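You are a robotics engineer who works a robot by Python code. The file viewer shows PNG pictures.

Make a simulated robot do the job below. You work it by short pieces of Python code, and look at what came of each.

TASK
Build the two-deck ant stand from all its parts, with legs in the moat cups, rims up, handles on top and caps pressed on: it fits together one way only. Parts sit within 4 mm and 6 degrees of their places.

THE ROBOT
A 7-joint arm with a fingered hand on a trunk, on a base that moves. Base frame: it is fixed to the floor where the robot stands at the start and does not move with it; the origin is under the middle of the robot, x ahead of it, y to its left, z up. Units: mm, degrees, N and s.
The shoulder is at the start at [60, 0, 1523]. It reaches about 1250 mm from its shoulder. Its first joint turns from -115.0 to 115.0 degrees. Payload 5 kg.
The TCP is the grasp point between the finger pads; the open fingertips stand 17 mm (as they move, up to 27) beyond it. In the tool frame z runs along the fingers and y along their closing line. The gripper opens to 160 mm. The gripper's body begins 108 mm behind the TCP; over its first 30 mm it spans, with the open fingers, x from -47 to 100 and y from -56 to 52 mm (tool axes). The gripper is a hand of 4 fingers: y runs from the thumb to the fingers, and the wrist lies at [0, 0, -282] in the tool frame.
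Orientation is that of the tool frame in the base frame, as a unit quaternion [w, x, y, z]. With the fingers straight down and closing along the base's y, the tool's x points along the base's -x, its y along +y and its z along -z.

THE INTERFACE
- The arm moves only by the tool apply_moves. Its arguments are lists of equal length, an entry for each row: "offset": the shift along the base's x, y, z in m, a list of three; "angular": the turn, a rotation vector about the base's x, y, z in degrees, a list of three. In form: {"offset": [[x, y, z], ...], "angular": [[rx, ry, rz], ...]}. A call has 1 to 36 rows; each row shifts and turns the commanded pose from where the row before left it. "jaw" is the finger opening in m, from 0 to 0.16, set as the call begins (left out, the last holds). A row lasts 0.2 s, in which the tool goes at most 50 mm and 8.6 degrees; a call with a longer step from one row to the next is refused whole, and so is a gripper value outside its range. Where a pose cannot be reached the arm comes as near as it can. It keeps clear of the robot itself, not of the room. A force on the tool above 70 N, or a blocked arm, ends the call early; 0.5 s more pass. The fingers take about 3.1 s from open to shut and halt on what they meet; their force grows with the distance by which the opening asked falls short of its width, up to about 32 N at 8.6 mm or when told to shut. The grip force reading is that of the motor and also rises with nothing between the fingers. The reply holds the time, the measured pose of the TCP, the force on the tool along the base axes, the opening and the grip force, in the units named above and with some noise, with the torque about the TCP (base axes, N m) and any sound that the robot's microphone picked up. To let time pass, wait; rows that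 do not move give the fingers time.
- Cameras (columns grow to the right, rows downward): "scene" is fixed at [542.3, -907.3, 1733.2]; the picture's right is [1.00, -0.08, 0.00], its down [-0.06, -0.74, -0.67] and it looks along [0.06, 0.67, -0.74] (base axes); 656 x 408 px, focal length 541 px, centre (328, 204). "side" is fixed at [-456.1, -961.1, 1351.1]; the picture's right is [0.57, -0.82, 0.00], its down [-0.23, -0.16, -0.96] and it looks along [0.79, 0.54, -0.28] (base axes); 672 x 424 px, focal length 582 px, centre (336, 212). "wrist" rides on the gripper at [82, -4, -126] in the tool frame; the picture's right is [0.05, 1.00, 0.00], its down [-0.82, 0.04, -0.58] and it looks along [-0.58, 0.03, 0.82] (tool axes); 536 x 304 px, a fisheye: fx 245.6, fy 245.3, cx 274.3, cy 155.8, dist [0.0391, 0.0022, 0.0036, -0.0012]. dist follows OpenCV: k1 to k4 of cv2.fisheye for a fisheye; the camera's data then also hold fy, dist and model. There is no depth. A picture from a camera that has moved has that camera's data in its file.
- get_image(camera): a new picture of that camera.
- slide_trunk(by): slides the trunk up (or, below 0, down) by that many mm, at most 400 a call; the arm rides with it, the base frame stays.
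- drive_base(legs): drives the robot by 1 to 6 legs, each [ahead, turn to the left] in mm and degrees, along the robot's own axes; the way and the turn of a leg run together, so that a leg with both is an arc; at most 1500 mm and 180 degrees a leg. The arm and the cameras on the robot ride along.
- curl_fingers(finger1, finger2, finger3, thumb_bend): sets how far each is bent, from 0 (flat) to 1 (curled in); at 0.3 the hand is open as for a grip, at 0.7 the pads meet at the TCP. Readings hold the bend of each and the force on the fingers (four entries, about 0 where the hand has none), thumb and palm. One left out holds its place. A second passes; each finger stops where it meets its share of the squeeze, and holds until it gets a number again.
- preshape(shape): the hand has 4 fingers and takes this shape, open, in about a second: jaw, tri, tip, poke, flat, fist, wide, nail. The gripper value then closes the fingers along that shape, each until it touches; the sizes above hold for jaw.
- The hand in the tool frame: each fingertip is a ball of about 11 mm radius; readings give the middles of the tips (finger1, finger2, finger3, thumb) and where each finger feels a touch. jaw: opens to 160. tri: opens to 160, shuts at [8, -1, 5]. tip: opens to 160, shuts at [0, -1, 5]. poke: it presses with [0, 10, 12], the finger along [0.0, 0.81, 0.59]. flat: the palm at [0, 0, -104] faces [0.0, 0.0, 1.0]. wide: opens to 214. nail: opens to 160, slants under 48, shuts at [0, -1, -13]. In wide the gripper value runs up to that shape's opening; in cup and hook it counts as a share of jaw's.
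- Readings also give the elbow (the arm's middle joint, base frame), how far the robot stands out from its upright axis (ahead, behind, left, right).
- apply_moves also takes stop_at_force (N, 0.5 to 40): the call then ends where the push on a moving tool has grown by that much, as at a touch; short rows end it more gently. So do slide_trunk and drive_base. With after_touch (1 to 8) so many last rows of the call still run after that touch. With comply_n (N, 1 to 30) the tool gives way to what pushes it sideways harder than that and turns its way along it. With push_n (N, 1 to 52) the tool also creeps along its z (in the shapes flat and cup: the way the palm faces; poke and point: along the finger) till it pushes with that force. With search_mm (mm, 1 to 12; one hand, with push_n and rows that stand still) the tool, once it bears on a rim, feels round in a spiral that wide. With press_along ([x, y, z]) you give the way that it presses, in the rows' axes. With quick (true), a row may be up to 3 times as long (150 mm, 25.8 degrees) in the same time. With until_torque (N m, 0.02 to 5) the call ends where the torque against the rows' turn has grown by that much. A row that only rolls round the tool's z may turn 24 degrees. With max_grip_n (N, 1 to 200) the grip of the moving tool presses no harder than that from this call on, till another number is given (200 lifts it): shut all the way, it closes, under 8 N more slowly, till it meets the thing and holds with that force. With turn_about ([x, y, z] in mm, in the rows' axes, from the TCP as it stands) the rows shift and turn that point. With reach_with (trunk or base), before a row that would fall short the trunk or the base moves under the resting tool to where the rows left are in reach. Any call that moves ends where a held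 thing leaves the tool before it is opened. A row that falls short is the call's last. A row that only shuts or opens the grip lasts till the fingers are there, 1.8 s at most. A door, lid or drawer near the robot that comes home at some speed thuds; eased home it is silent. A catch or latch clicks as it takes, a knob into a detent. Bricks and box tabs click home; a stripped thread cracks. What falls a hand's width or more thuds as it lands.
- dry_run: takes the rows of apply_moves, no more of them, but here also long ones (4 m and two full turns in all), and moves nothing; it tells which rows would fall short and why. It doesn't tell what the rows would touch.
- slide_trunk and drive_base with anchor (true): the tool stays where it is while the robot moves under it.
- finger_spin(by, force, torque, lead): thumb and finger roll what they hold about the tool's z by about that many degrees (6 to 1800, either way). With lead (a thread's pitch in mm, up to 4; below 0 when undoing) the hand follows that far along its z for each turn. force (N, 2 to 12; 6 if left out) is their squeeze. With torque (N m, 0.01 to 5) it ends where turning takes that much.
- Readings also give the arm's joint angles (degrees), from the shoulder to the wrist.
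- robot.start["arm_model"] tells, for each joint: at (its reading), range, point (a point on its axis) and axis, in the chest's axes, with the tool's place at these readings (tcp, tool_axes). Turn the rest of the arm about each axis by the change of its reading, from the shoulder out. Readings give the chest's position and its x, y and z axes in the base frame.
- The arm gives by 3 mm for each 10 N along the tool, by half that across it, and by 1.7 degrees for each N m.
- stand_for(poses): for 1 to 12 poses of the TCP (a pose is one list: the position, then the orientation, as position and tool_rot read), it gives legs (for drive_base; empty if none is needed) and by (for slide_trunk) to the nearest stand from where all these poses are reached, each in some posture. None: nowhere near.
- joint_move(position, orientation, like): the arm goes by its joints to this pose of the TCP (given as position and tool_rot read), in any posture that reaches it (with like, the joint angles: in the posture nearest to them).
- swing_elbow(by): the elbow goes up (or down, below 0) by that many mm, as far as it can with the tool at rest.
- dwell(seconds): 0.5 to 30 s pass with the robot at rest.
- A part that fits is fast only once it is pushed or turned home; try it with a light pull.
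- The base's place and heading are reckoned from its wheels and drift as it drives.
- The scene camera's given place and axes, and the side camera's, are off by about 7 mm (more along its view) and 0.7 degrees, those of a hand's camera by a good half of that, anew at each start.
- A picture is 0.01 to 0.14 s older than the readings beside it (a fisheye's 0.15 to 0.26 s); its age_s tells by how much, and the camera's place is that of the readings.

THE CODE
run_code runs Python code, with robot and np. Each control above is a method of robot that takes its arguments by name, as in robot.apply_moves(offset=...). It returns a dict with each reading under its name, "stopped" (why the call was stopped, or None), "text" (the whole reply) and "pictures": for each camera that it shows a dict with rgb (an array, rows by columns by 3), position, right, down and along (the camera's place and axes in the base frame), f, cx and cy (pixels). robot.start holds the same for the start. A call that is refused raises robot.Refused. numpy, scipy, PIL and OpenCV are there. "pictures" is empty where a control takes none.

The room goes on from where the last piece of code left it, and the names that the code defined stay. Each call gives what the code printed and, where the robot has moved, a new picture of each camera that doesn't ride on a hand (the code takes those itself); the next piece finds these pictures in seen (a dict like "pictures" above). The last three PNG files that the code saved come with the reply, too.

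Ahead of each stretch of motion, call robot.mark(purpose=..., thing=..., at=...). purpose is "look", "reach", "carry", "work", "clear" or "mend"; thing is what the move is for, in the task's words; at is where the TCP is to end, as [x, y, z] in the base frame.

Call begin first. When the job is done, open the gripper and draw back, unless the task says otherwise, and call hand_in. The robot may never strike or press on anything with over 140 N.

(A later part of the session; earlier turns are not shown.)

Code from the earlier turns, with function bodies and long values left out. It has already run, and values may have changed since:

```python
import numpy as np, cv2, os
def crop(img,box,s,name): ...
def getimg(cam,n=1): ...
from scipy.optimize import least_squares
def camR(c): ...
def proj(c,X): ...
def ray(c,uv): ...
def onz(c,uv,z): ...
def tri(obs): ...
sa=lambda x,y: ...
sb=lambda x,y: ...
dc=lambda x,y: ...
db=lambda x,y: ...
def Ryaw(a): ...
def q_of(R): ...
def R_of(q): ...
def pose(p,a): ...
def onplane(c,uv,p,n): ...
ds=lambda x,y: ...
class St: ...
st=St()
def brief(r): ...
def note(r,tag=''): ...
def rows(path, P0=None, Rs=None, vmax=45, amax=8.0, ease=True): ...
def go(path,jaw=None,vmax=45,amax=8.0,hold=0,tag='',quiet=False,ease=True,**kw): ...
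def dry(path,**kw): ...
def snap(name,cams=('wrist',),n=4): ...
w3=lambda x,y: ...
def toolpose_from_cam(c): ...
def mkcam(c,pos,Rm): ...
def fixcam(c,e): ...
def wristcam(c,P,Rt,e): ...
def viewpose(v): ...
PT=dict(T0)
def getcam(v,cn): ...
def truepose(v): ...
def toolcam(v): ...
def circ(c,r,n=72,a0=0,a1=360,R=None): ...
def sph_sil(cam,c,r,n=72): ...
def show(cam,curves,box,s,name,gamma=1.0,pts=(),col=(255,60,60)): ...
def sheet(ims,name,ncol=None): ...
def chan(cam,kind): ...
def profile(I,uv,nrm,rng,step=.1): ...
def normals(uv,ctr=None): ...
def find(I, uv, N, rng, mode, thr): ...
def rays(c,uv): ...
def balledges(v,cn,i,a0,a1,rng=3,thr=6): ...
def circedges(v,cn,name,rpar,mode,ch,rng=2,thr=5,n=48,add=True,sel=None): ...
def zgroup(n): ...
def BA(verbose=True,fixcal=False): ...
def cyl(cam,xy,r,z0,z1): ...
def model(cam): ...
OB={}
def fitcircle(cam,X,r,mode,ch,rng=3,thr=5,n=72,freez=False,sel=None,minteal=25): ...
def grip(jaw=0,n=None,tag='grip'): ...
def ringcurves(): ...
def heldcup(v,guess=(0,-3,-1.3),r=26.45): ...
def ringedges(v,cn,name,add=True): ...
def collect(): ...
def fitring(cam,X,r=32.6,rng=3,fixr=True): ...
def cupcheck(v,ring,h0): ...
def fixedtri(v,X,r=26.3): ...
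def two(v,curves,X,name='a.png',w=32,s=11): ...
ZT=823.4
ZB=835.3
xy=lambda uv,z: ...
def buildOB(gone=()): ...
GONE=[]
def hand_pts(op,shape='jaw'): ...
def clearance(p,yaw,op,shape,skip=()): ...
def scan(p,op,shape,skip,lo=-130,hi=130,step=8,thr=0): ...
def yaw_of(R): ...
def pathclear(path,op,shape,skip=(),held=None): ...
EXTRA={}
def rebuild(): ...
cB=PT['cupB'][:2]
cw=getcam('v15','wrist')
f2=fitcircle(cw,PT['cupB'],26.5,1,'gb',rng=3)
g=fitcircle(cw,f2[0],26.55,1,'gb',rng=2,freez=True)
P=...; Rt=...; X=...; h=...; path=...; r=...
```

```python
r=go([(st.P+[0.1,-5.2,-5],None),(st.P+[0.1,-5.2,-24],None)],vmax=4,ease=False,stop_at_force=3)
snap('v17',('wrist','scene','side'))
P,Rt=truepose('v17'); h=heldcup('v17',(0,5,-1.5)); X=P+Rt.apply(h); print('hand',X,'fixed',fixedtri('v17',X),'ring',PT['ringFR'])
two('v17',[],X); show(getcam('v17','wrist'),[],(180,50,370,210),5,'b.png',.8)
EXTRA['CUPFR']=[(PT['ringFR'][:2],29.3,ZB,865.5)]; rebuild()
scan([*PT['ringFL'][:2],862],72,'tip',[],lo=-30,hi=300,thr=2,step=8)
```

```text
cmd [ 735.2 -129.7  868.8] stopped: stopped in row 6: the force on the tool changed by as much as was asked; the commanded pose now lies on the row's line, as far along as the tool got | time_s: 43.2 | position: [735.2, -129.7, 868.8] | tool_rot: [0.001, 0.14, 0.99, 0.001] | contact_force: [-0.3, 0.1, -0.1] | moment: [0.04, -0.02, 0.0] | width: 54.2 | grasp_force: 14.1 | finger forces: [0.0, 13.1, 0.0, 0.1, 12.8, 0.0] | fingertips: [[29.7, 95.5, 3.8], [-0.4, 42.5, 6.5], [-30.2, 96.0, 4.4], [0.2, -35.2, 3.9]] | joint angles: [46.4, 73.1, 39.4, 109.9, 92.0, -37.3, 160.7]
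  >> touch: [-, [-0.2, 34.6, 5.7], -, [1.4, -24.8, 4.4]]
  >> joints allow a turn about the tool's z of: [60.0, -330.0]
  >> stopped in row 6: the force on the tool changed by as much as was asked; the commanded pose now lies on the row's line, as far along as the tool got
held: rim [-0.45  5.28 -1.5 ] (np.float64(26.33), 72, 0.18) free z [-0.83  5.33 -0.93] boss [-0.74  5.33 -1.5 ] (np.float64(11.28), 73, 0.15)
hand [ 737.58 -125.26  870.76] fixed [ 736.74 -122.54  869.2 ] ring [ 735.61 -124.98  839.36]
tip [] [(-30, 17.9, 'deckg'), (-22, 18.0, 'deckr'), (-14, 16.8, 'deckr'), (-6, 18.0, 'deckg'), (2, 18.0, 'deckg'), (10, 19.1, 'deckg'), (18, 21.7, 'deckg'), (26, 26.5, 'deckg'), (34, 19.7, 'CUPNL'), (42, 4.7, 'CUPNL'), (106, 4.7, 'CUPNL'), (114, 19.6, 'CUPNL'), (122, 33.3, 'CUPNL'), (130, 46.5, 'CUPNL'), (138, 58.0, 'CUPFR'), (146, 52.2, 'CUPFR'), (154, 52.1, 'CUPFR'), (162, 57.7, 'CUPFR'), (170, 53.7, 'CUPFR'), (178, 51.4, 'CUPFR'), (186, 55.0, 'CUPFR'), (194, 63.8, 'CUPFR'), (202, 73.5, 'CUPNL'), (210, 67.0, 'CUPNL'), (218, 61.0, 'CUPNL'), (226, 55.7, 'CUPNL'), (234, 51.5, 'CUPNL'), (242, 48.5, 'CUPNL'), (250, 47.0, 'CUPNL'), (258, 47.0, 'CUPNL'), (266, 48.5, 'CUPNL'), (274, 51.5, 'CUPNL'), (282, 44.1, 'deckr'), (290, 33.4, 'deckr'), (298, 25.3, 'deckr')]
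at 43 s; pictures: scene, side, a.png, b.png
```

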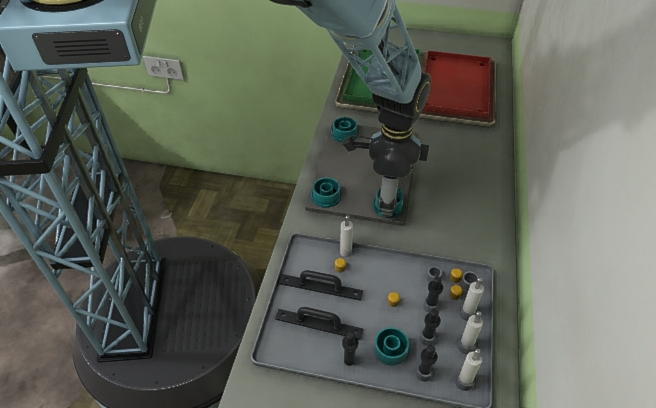

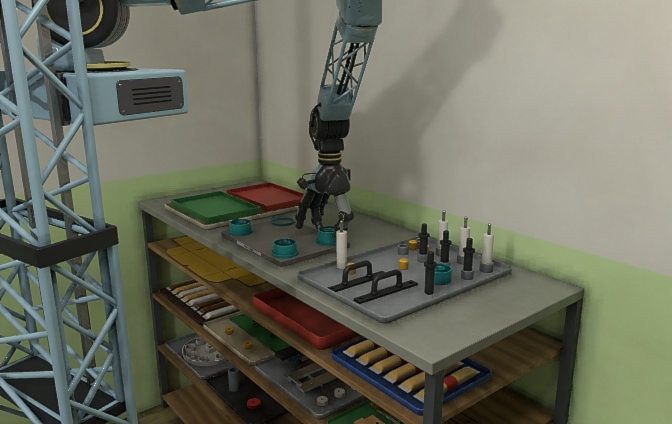

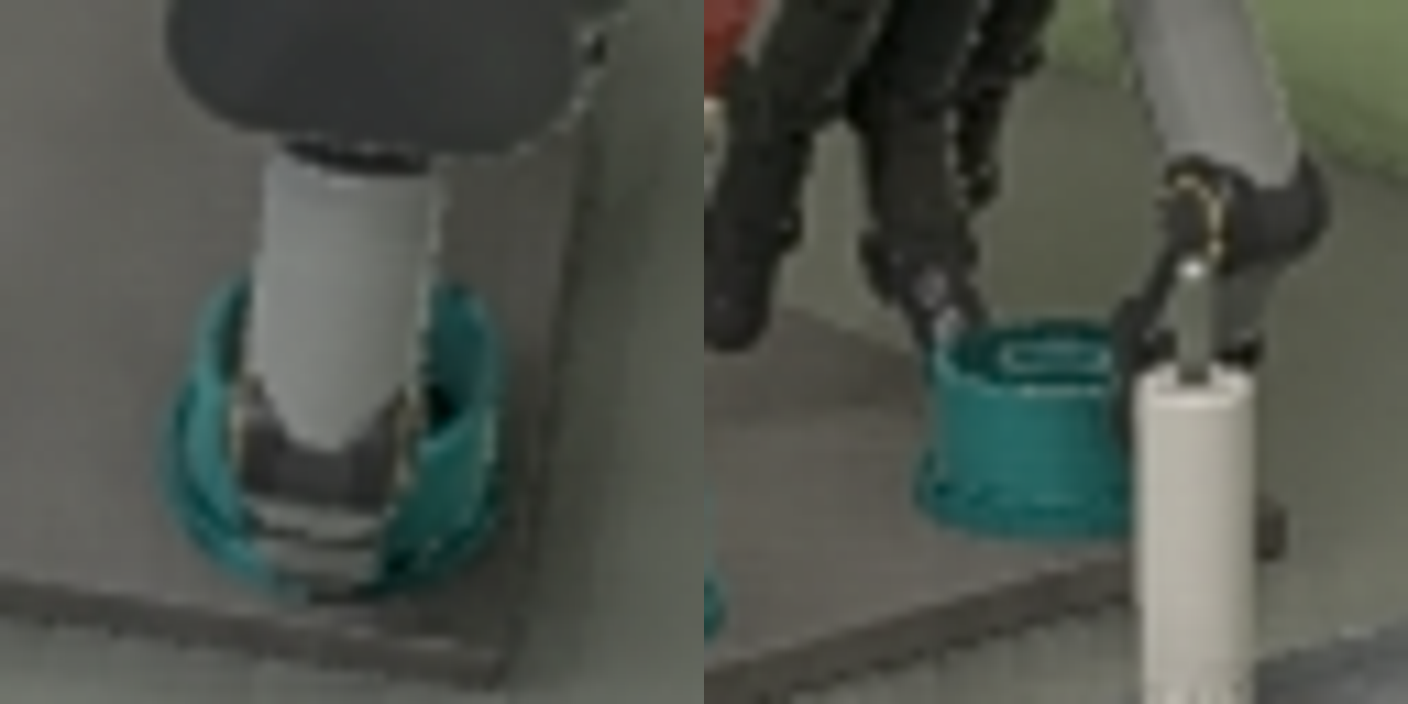

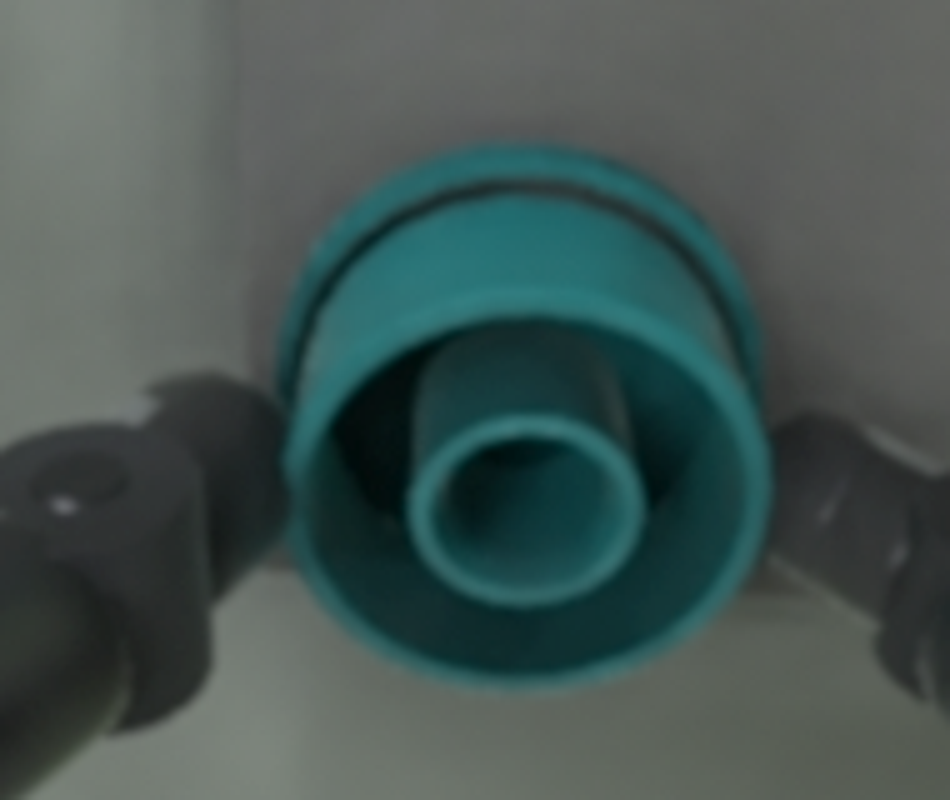

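```python
U=np.array([np.cos(np.radians(-16.45)),np.sin(np.radians(-16.45)),0]); V=np.array([-U[1],U[0],0]); Z=np.array([0,0,1.])
r=go([(st.P-1.6*U,None),(st.P-1.6*U-9*Z,None)],vmax=2,ease=False,stop_at_force=3)
snap('v18',('wrist','scene','side'))
P,Rt=truepose('v18'); h=heldcup('v18',(0,5,-1.5)); X=P+Rt.apply(h); print('hand',X,'fixed',fixedtri('v18',X),'ring',PT['ringFR'])
two('v18',[],X); show(getcam('v18','wrist'),[],(180,50,370,210),5,'b.png',.8)
```

```text
cmd [ 732.2 -130.1  864.5] stopped: stopped in row 6: the force on the tool changed by as much as was asked; the commanded pose now lies on the row's line, as far along as the tool got | time_s: 45.0 | position: [732.2, -130.1, 864.5] | tool_rot: [0.001, 0.14, 0.99, 0.002] | contact_force: [-0.8, -0.1, 0.7] | moment: [0.04, 0.01, 0.05] | width: 54.4 | grasp_force: 13.8 | finger forces: [0.0, 13.4, 0.0, 0.1, 13.6, 0.0] | fingertips: [[29.7, 95.5, 3.8], [-0.4, 42.5, 6.5], [-30.2, 96.0, 4.4], [0.2, -35.2, 3.9]] | joint angles: [46.3, 73.5, 39.1, 109.8, 91.4, -37.0, 161.1]
  >> touch: [-, [-0.6, 33.6, 6.1], -, [0.9, -25.4, 3.7]]
  >> joints allow a turn about the tool's z of: [60.0, -330.0]
  >> stopped in row 6: the force on the tool changed by as much as was asked; the commanded pose now lies on the row's line, as far along as the tool got
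held: rim [-0.68  5.08 -1.5 ] (np.float64(26.56), 71, 0.09) free z [-0.32  5.04 -2.02] boss [-0.87  5.09 -1.5 ] (np.float64(11.38), 73, 0.12)
hand [ 735.07 -124.8   865.9 ] fixed [ 734.35 -123.22  864.07] ring [ 735.61 -124.98  839.36]
at 45 s; pictures: scene, side, a.png, b.png
```

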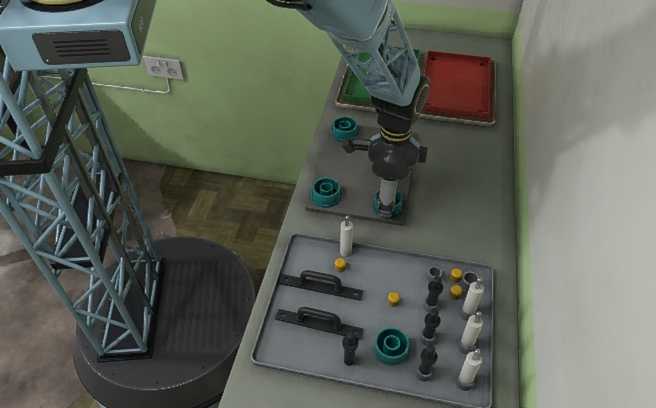

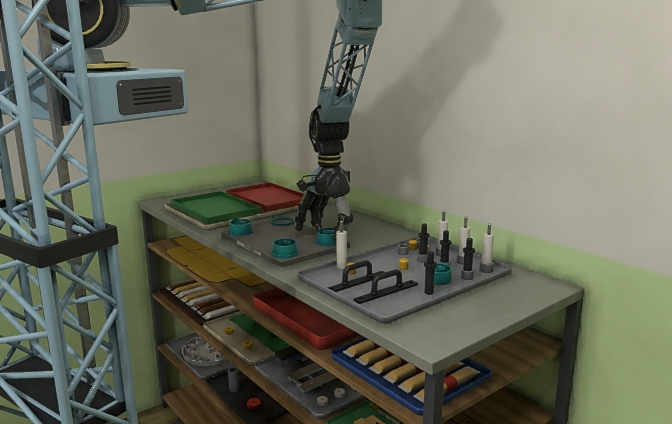

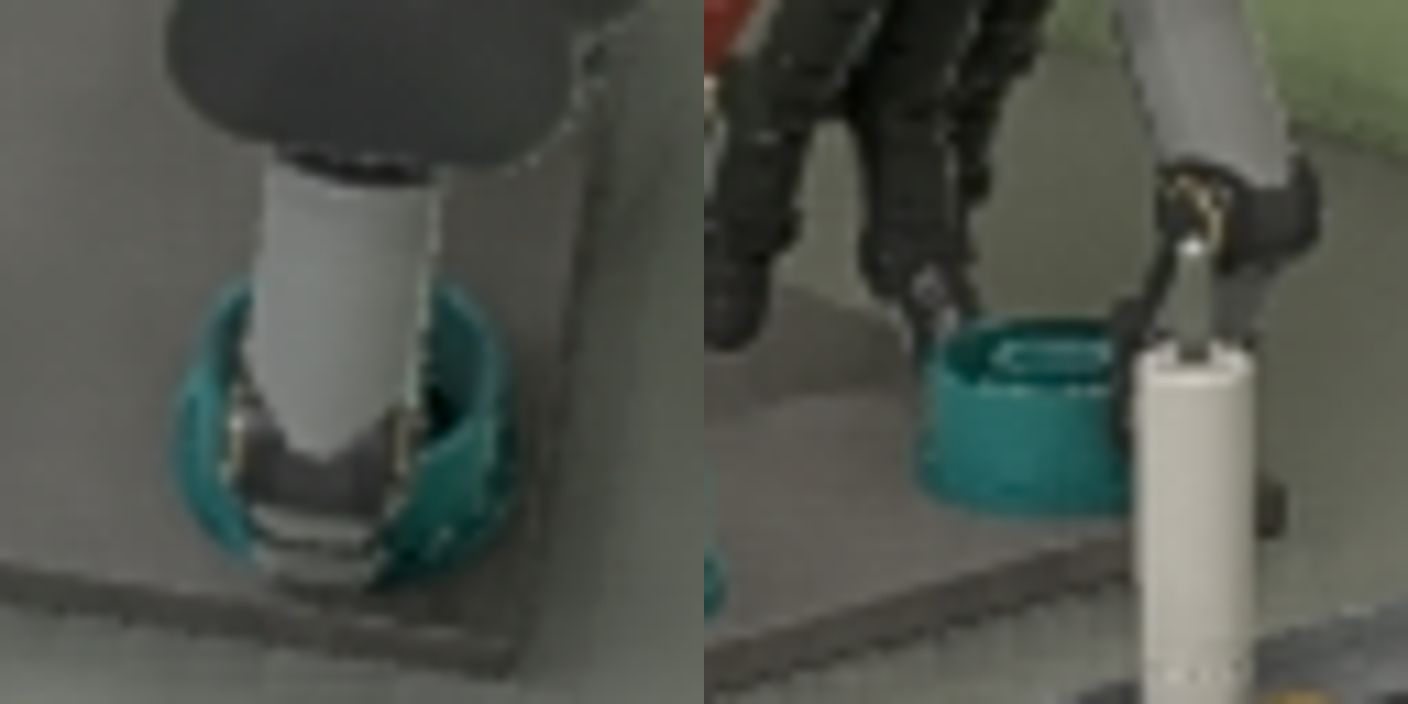

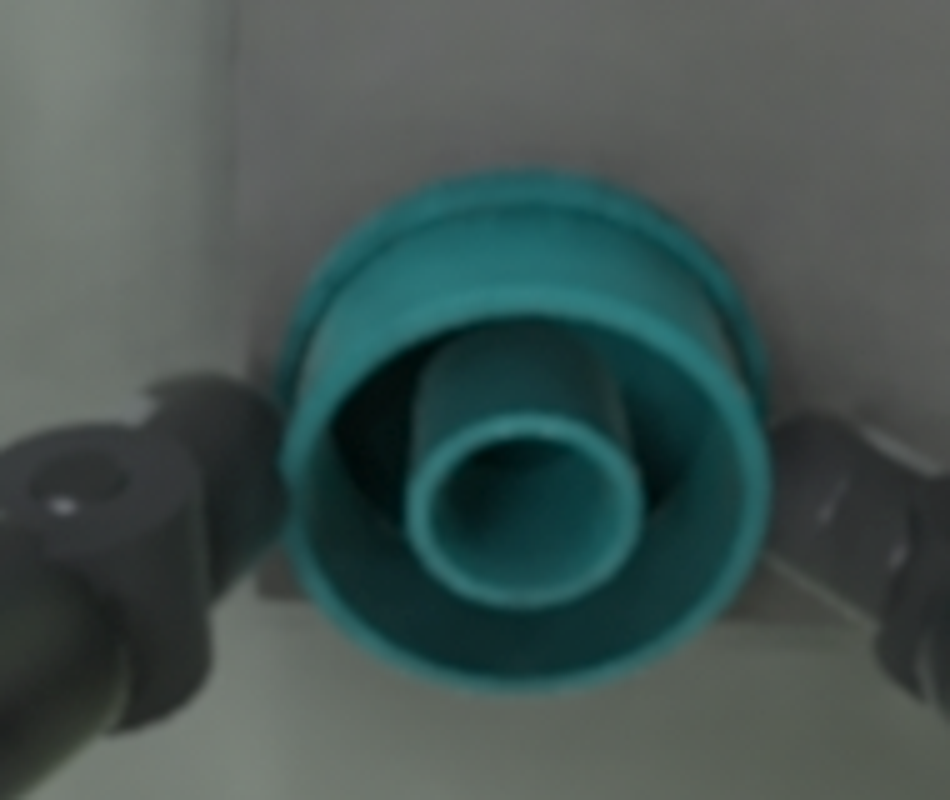

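```python
cD=PT['cupD'][:2]
path=[((733,-129,905),None),((728,-170,950),None),((697,-420,950),Ryaw(-12)),((*cD,925),None),((*cD,895),None)]
print(pathclear(path,76,'tip',skip=['CUPFR']))
robot.mark(purpose='clear',thing='moat cup',at=[733,-129,905])
r=grip(77)
robot.mark(purpose='reach',thing='moat cup',at=[float(cD[0]),float(cD[1]),852])
r=go(path,hold=1)
snap('v19',('wrist','scene','side'))
cw=getcam('v19','wrist'); f2=fitcircle(cw,PT['cupD'],26.5,1,'gb',rng=3); g=fitcircle(cw,f2[0],26.55,1,'gb',rng=2,freez=True); print(f2[:4],g[0],PT['cupD'])
print(truepose('v19')[0]); PT['CUPFR']=fixedtri('v19',[735,-125,865.5]); print(PT['CUPFR'])
show(cw,model(cw),(0,0,536,304),3,'a.png',.8)
print(clearance([*cD,851.5],-12,77,'tip',['cupD']))
```

```text
(17.1, 'leg1', array([ 690., -461.,  895.]))
stopped: None | time_s: 46.7 | position: [732.3, -130.2, 864.3] | tool_rot: [0.001, 0.14, 0.99, 0.001] | contact_force: [0.5, -0.3, -0.5] | moment: [0.04, 0.0, 0.03] | width: 77.1 | grasp_force: 0.1 | finger forces: [0.0, 0.0, 0.0, 0.1, 0.0, 0.1] | fingertips: [[30.4, 123.4, -14.6], [0.0, 48.8, 5.8], [-30.0, 124.0, -14.4], [0.2, -51.1, 4.3]] | joint angles: [46.3, 73.5, 39.0, 109.8, 91.4, -37.0, 161.2]
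  >> mean force: [0.0, 0.03, 0.68]
  >> joints allow a turn about the tool's z of: [60.0, -330.0]
cmd [ 690.19 -460.88  895.  ] stopped: None | time_s: 49.7 | position: [689.8, -458.6, 893.7] | tool_rot: [0.0, 0.107, 0.994, -0.001] | contact_force: [0.2, -0.2, 0.7] | moment: [-0.01, -0.01, 0.01] | width: 76.7 | grasp_force: 0.1 | finger forces: [0.1, 0.0, 0.1, 0.0, 0.0, 0.0] | fingertips: [[30.2, 123.6, -15.4], [0.0, 48.8, 5.8], [-29.5, 124.6, -14.8], [0.2, -51.1, 4.3]] | joint angles: [72.1, 75.7, 43.1, 92.9, 107.5, -44.2, 109.4]
  >> joints allow a turn about the tool's z of: [100.0, -280.0]
(array([ 690.06, -460.67,  853.34]), np.float64(26.68), 73, 0.08) [ 689.67 -460.6   854.13] [ 690.19 -460.88  853.34]
[ 690.09 -458.82  894.23]
[ 734.9  -126.06  865.47]
(8.4, 'capB')
at 50 s; pictures: scene, side, a.png
```

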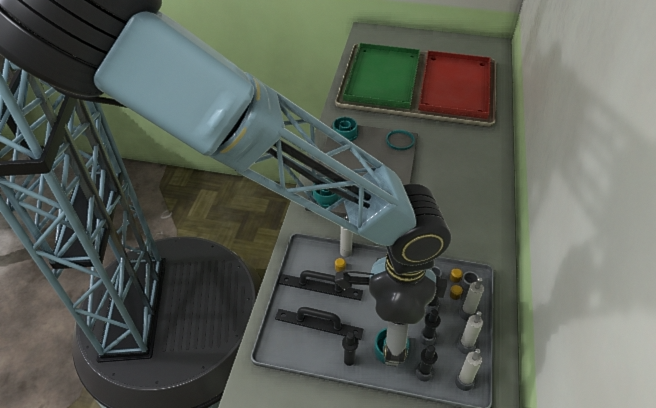

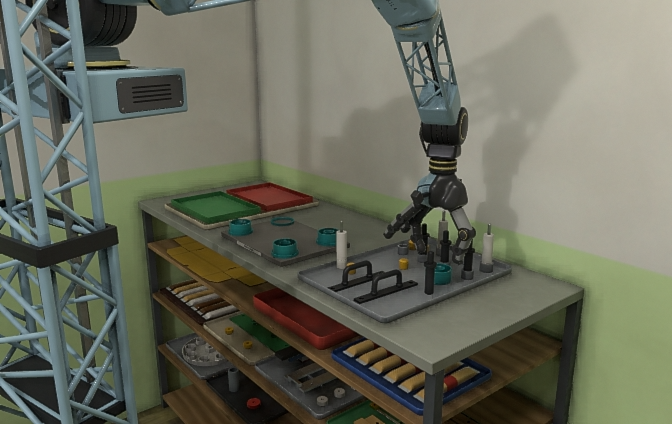

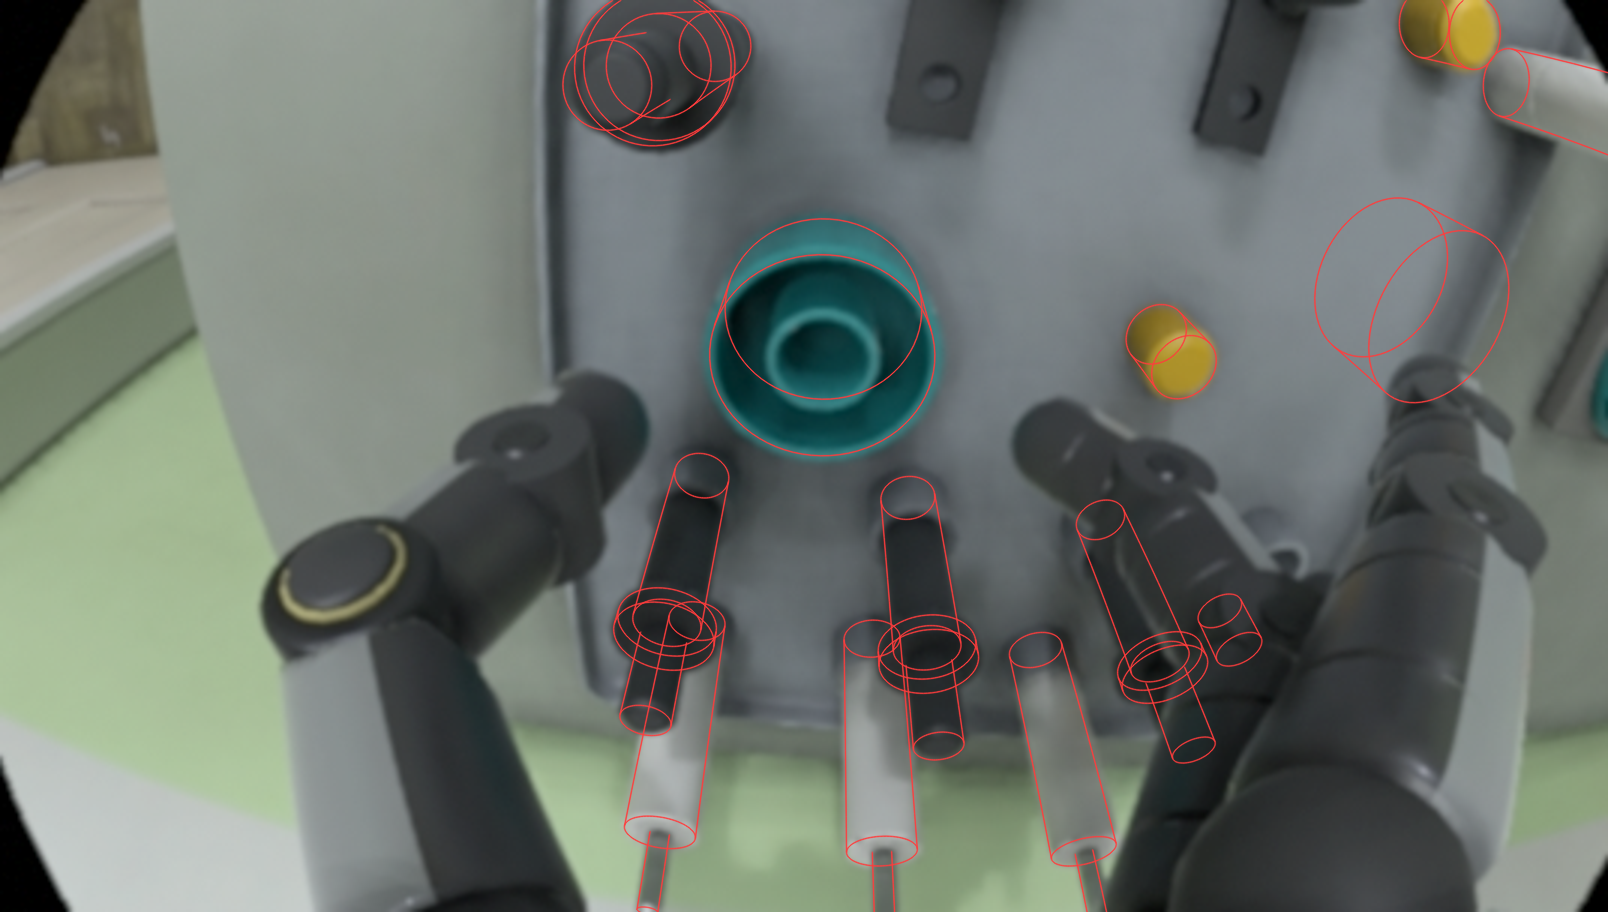

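```python
EXTRA['CUPFR']=[(PT['CUPFR'][:2],29.3,ZB,865.5)]; rebuild()
r=go([((690.0,-461.7,852.8),None)],vmax=22)
r=grip(0,14)
def ymid(r): return (r['fingertips'][1][1]+r['fingertips'][3][1])/2+1.6
if 50<r['width']<60:
    GONE.append('cupD'); rebuild()
    t=PT['ringFL'][:2]-Ryaw(8).apply([-0.3,ymid(r),0])[:2]
    path=[((690,-461.7,915),None),((694,-430,950),None),((740,-200,950),Ryaw(-2)),((790,40,925),Ryaw(8)),((*t,905),None),((*t,880),None)]
    print(pathclear(path,55,'tip',held=(30,30),skip=['tray']))
    robot.mark(purpose='carry',thing='moat cup',at=[float(t[0]),float(t[1]),864])
    r=go(path,hold=1)
    snap('v20',('wrist','scene','side'))
    P,Rt=truepose('v20'); h=heldcup('v20',(0,ymid(r),-2)); X=P+Rt.apply(h); print('hand',X,'fixed',fixedtri('v20',X),'ring',PT['ringFL'])
    print(fitring(getcam('v20','wrist'),PT['ringFL'],32.5)[:4])
    two('v20',[circ(X,29)],X); show(getcam('v20','wrist'),[circ(PT['ringFL'],32.5)],(0,0,536,304),3,'b.png',.8)
```

```text
cmd [ 690.  -461.7  852.8] stopped: None | time_s: 50.5 | position: [691.3, -460.0, 852.6] | tool_rot: [-0.001, 0.107, 0.994, 0.0] | contact_force: [0.6, 0.6, -0.9] | moment: [-0.01, 0.06, -0.01] | width: 76.7 | grasp_force: 0.0 | finger forces: [0.0, 0.0, 0.1, 0.0, 0.1, 0.1] | fingertips: [[30.2, 123.6, -15.4], [0.0, 48.8, 5.8], [-29.5, 124.6, -14.8], [0.2, -51.1, 4.3]] | joint angles: [70.7, 79.2, 41.1, 90.2, 105.9, -42.4, 109.7]
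  >> joints allow a turn about the tool's z of: [100.0, -280.0]
stopped: None | time_s: 52.2 | position: [690.8, -460.0, 850.8] | tool_rot: [-0.001, 0.106, 0.994, -0.002] | contact_force: [-0.3, -0.6, -0.1] | moment: [-0.02, 0.0, 0.0] | width: 54.9 | grasp_force: 13.4 | finger forces: [0.0, 12.4, 0.0, 0.0, 12.4, 0.1] | fingertips: [[30.1, 112.8, -6.0], [0.2, 36.7, 5.3], [-30.1, 114.1, -6.1], [0.4, -39.6, 3.9]] | joint angles: [70.7, 79.2, 41.0, 90.2, 105.8, -42.2, 109.8]
  >> mean force: [-0.02, -0.12, 0.05]
  >> touch: [-, [1.1, 29.5, 5.3], -, [-2.1, -30.7, 4.1]]
  >> joints allow a turn about the tool's z of: [100.0, -280.0]
(14.0, 'capB', array([ 690., -462.,  865.]))
cmd [797.24  85.27 880.  ] stopped: None | time_s: 56.4 | position: [798.6, 85.4, 880.8] | tool_rot: [0.0, -0.068, 0.998, 0.002] | contact_force: [0.0, -0.2, 0.2] | moment: [-0.02, 0.03, -0.01] | width: 54.4 | grasp_force: 14.2 | finger forces: [0.0, 12.6, 0.0, 0.0, 12.5, 0.0] | fingertips: [[29.3, 94.6, 3.9], [0.2, 36.7, 5.3], [-30.1, 98.2, 3.1], [0.4, -39.6, 3.9]] | joint angles: [27.9, 77.6, 46.2, 102.2, 95.7, -44.8, 149.1]
  >> touch: [-, [0.7, 30.3, 6.0], -, [-0.7, -29.9, 4.0]]
  >> joints allow a turn about the tool's z of: [20.0, -320.0]
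held: rim [ 0.07  0.43 -2.  ] (np.float64(26.61), 71, 0.07) free z [ 0.59  0.4  -2.76] boss [-0.19  0.43 -2.  ] (np.float64(11.45), 73, 0.07)
hand [799.21  85.56 882.03] fixed [797.14  86.28 878.66] ring [797.52  85.46 839.34]
(array([801.47,  85.19, 839.34]), np.float64(33.34), 43, 0.09)
at 56 s; pictures: scene, side, a.png, b.png
```

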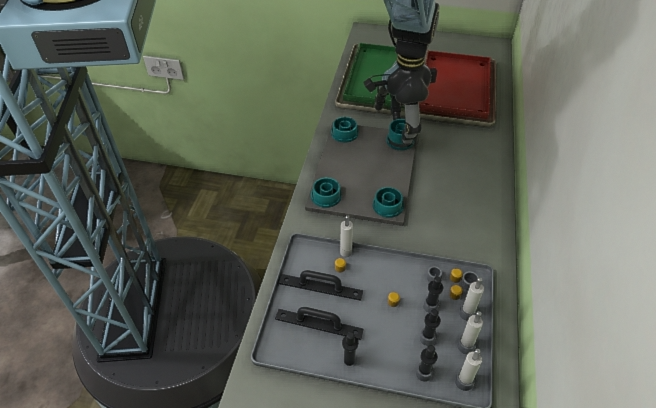

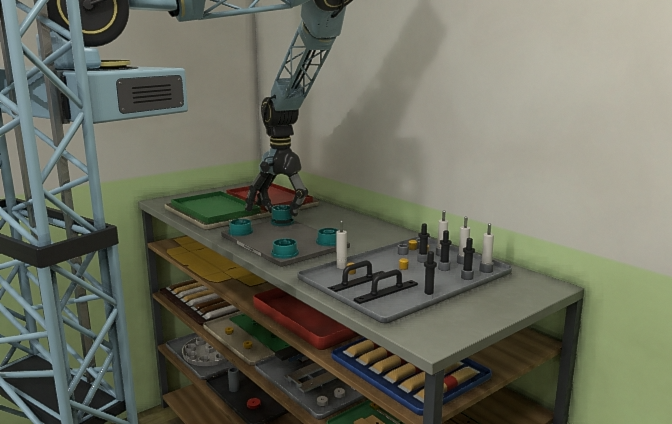

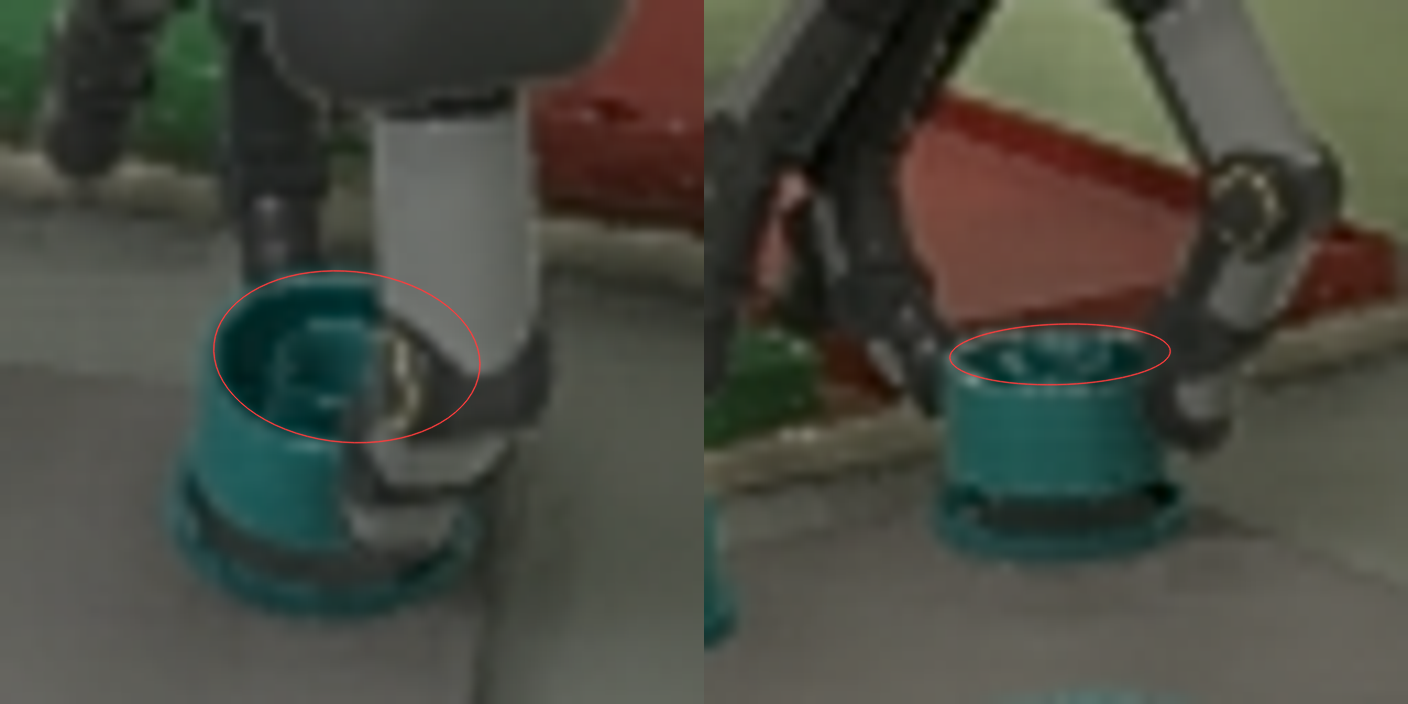

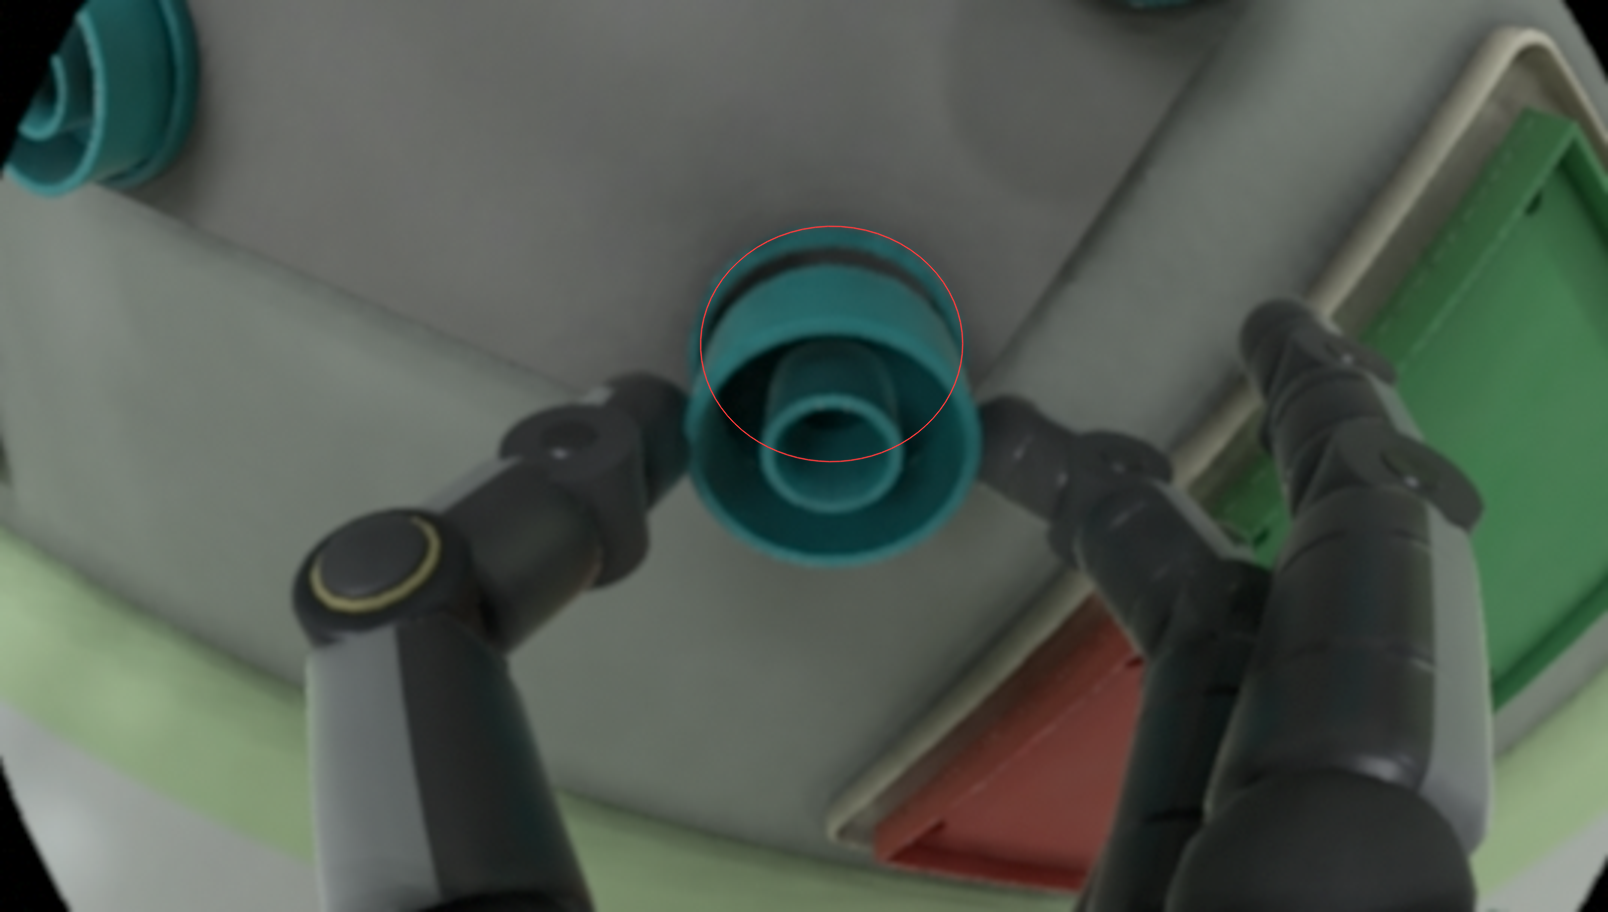

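```python
r=go([(st.P+[0,-0.7,-4],None),(st.P+[0,-0.7,-22],None)],vmax=3.7,ease=False,stop_at_force=3)
snap('v21',('wrist','scene','side'))
P,Rt=truepose('v21'); h=heldcup('v21',(0.5,0.4,-2.7)); X=P+Rt.apply(h); print('hand',X,'fixed',fixedtri('v21',X),'ring',PT['ringFL'])
two('v21',[],X); show(getcam('v21','wrist'),[],(180,50,370,210),5,'b.png',.8)
for k in ['legF','leg1','leg2','leg3']: scan([*PT[k][:2],912],32,'tip',[k],lo=-40,hi=200,thr=4,step=8)
```

```text
cmd [799.3  84.6 868.7] stopped: stopped in row 5: the force on the tool changed by as much as was asked; the commanded pose now lies on the row's line, as far along as the tool got | time_s: 58.0 | position: [799.3, 84.6, 868.7] | tool_rot: [-0.002, -0.068, 0.998, -0.001] | contact_force: [0.6, 1.2, -0.2] | moment: [0.0, -0.02, 0.0] | width: 54.2 | grasp_force: 13.9 | finger forces: [0.0, 13.0, 0.1, 0.1, 12.7, 0.1] | fingertips: [[29.3, 94.6, 3.9], [0.2, 36.7, 5.3], [-30.1, 98.2, 3.1], [0.5, -40.0, 3.6]] | joint angles: [27.2, 78.4, 45.4, 101.5, 95.0, -44.6, 149.6]
  >> touch: [-, [1.4, 30.4, 5.1], -, [-0.6, -29.6, 4.0]]
  >> joints allow a turn about the tool's z of: [20.0, -320.0]
  >> stopped in row 5: the force on the tool changed by as much as was asked; the commanded pose now lies on the row's line, as far along as the tool got
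held: rim [ 0.04  0.71 -2.7 ] (np.float64(26.35), 70, 0.16) free z [-0.27  0.73 -2.24] boss [-0.25  0.7  -2.7 ] (np.float64(11.32), 68, 0.15)
hand [799.11  85.6  871.4 ] fixed [790.57  60.01 893.55] ring [797.52  85.46 839.34]
tip ['legF'] [(-40, 43.0, 'leg2'), (-32, 47.8, 'h2'), (-24, 42.7, 'h2'), (-16, 38.4, 'h2'), (-8, 34.9, 'h2'), (0, 31.1, 'h2'), (8, 28.1, 'h2'), (16, 27.0, 'h2'), (24, 27.0, 'h2'), (32, 29.5, 'h2'), (40, 29.1, 'h2'), (48, 27.1, 'h2'), (56, 27.0, 'h2'), (64, 28.0, 'h2'), (72, 32.9, 'h2'), (80, 41.1, 'h2'), (88, 51.4, 'h2'), (96, 61.8, 'h2'), (104, 63.8, 'h2'), (112, 60.6, 'h2'), (120, 57.3, 'h2'), (128, 54.0, 'h2'), (136, 50.8, 'h2'), (144, 47.7, 'h2'), (152, 44.8, 'h2'), (160, 42.1, 'h2'), (168, 39.1, 'h2'), (176, 36.7, 'h2'), (184, 35.1, 'h2'), (192, 34.4, 'h2')]
tip ['leg1'] [(-40, 19.8, 'leg2'), (-32, 16.7, 'leg2'), (-24, 14.7, 'leg2'), (-16, 14.1, 'leg2'), (-8, 15.1, 'leg2'), (0, 17.5, 'leg2'), (8, 21.0, 'leg2'), (16, 25.3, 'leg2'), (24, 29.4, 'post1'), (32, 24.9, 'post1'), (40, 20.7, 'post1'), (48, 15.2, 'post1'), (56, 10.1, 'post1'), (64, 6.6, 'post1'), (72, 5.4, 'post1'), (80, 6.8, 'post1'), (88, 10.5, 'post1'), (96, 15.7, 'post1'), (104, 21.1, 'post1'), (112, 25.4, 'post1'), (120, 25.6, 'leg2'), (128, 17.6, 'leg2'), (136, 11.3, 'leg2'), (160, 7.4, 'leg2'), (168, 6.8, 'leg3')]
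tip ['leg2'] [(-24, 8.1, 'leg1'), (-16, 7.2, 'leg1'), (-8, 8.8, 'leg1'), (0, 8.6, 'leg1'), (8, 10.4, 'leg1'), (16, 16.1, 'leg1'), (24, 24.0, 'leg1'), (32, 26.6, 'post2'), (40, 22.3, 'post2'), (48, 17.0, 'post2'), (56, 11.7, 'post2'), (64, 7.8, 'post2'), (72, 6.1, 'post2'), (80, 6.9, 'post2'), (88, 6.0, 'legF'), (96, 11.9, 'legF'), (104, 19.4, 'legF'), (112, 7.6, 'legF'), (120, 8.2, 'legF'), (128, 19.4, 'leg3'), (136, 13.3, 'leg3'), (144, 10.5, 'leg3'), (152, 8.1, 'leg3'), (160, 5.8, 'leg3'), (168, 6.0, 'leg3')]
tip ['leg3'] [(-16, 5.6, 'leg2'), (8, 11.8, 'leg2'), (16, 16.8, 'leg2'), (24, 24.1, 'leg2'), (32, 26.3, 'post3'), (40, 22.1, 'post3'), (48, 14.1, 'legF'), (72, 5.9, 'post3'), (80, 4.1, 'legF'), (104, 17.2, 'legF'), (112, 25.0, 'post3'), (120, 28.8, 'leg2'), (128, 25.0, 'leg2'), (136, 20.6, 'leg2'), (144, 16.8, 'leg2'), (152, 14.0, 'leg2'), (160, 12.6, 'leg2'), (168, 12.6, 'leg2'), (176, 14.3, 'leg2'), (184, 17.2, 'leg2'), (192, 21.1, 'leg2')]
at 58 s; pictures: scene, side, a.png, b.png
```

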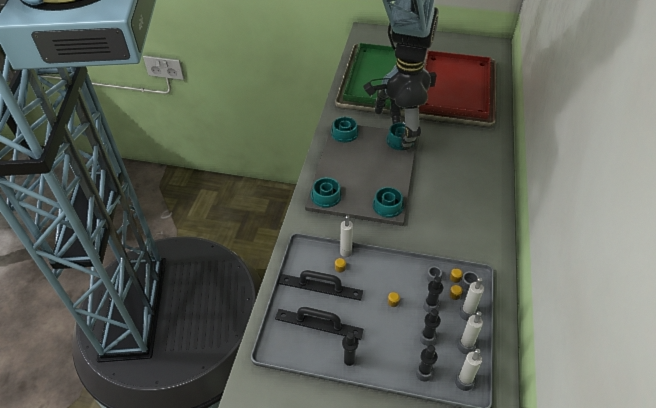

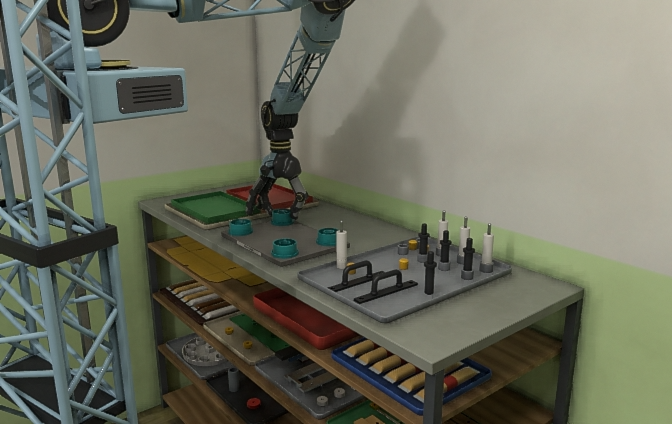

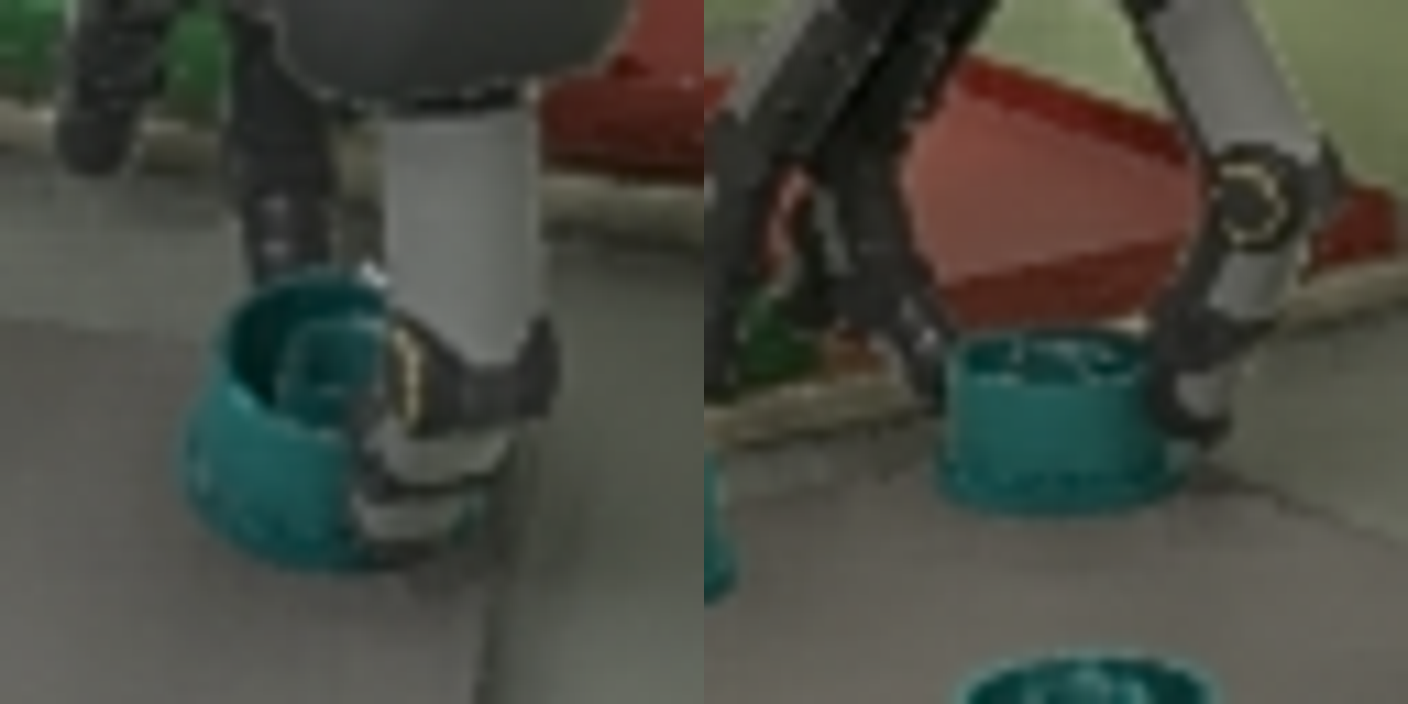

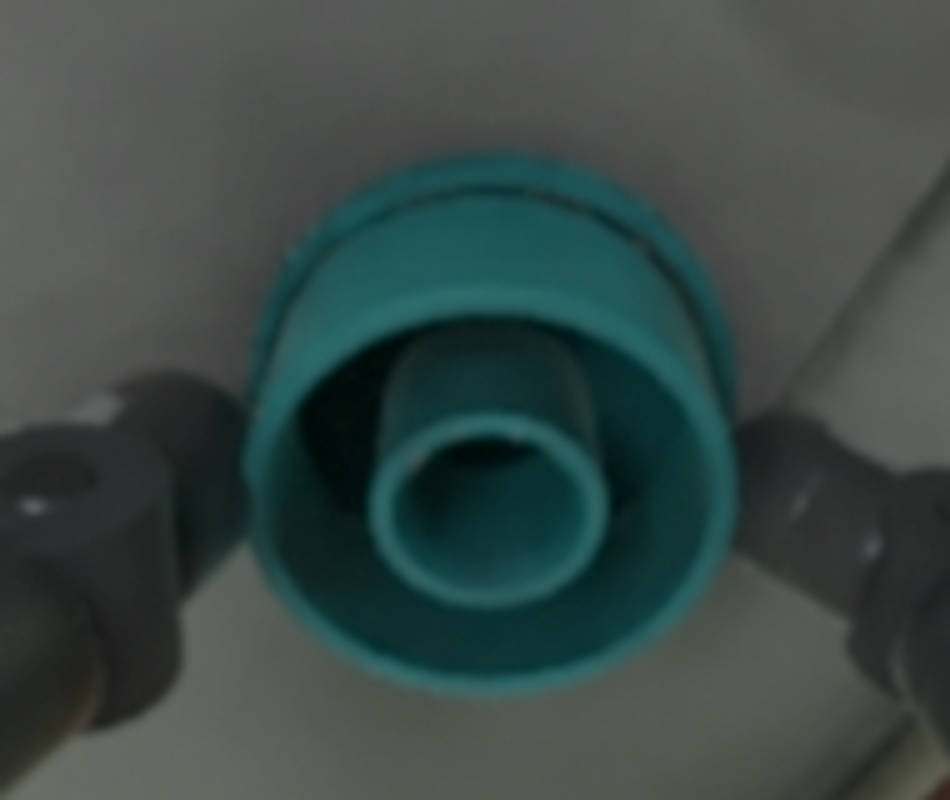

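```python
ims=[]
for z in(865.5,870.5):
  for cn in('scene','side'):
    c=getcam('v21',cn); m=proj(c,[797.5,85.5,855])[0]
    ims.append(show(c,[circ([797.5,85.5,z],28),circ([797.5,85.5,835.3],34,a0=150,a1=330)],(m[0]-20,m[1]-18,m[0]+20,m[1]+18),16,None,.7))
sheet(ims,'a.png',2)
def tiltfit(v,h):
    ct=toolcam(v); F=np.diag([-1.,1,-1]); c=mkcam(ct,F@ct['position'],camR(ct)@F)
    f=fitcircle(c,F@np.array(h),26.5,1,'gb',rng=3); d=rays(c,f[4])
    def res(x):
        n=np.array([x[3],x[4],1]); n/=np.linalg.norm(n); t=((x[:3]-c['position'])@n)/(d@n); H=c['position']+d*t[:,None]
        return np.linalg.norm(H-x[:3],axis=1)-26.5
    s=least_squares(res,[*f[0],0,0],loss='cauchy',f_scale=.2); return F@s.x[:3],np.degrees(s.x[3:]),np.median(np.abs(s.fun))
for v,hh in [('v11',(0,-3,-1.3)),('v16',(-.5,5.3,-1.5)),('v17',(-.5,5.3,-1.5)),('v18',(-.5,5,-1.5)),('v20',(.5,.4,-2.7)),('v21',(.5,.4,-2.7))]: print(v,tiltfit(v,hh))
```

```text
v11 (array([-0.1 , -2.92, -1.32]), array([0.35, 0.25]), np.float64(0.055480791173021515))
v16 (array([-0.27,  5.37, -1.9 ]), array([0.54, 1.3 ]), np.float64(0.06924639146246037))
v17 (array([-0.4 ,  5.34, -1.78]), array([1.26, 1.17]), np.float64(0.06005093581899601))
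v18 (array([-0.39,  5.12, -1.97]), array([0.2 , 0.67]), np.float64(0.055845326932097095))
v20 (array([ 0.66,  0.39, -2.94]), array([0.56, 0.08]), np.float64(0.057864342826967174))
v21 (array([ 0.24,  0.68, -3.18]), array([1.48, 0.42]), np.float64(0.05589774968288097))
at 58 s; pictures: a.png
```

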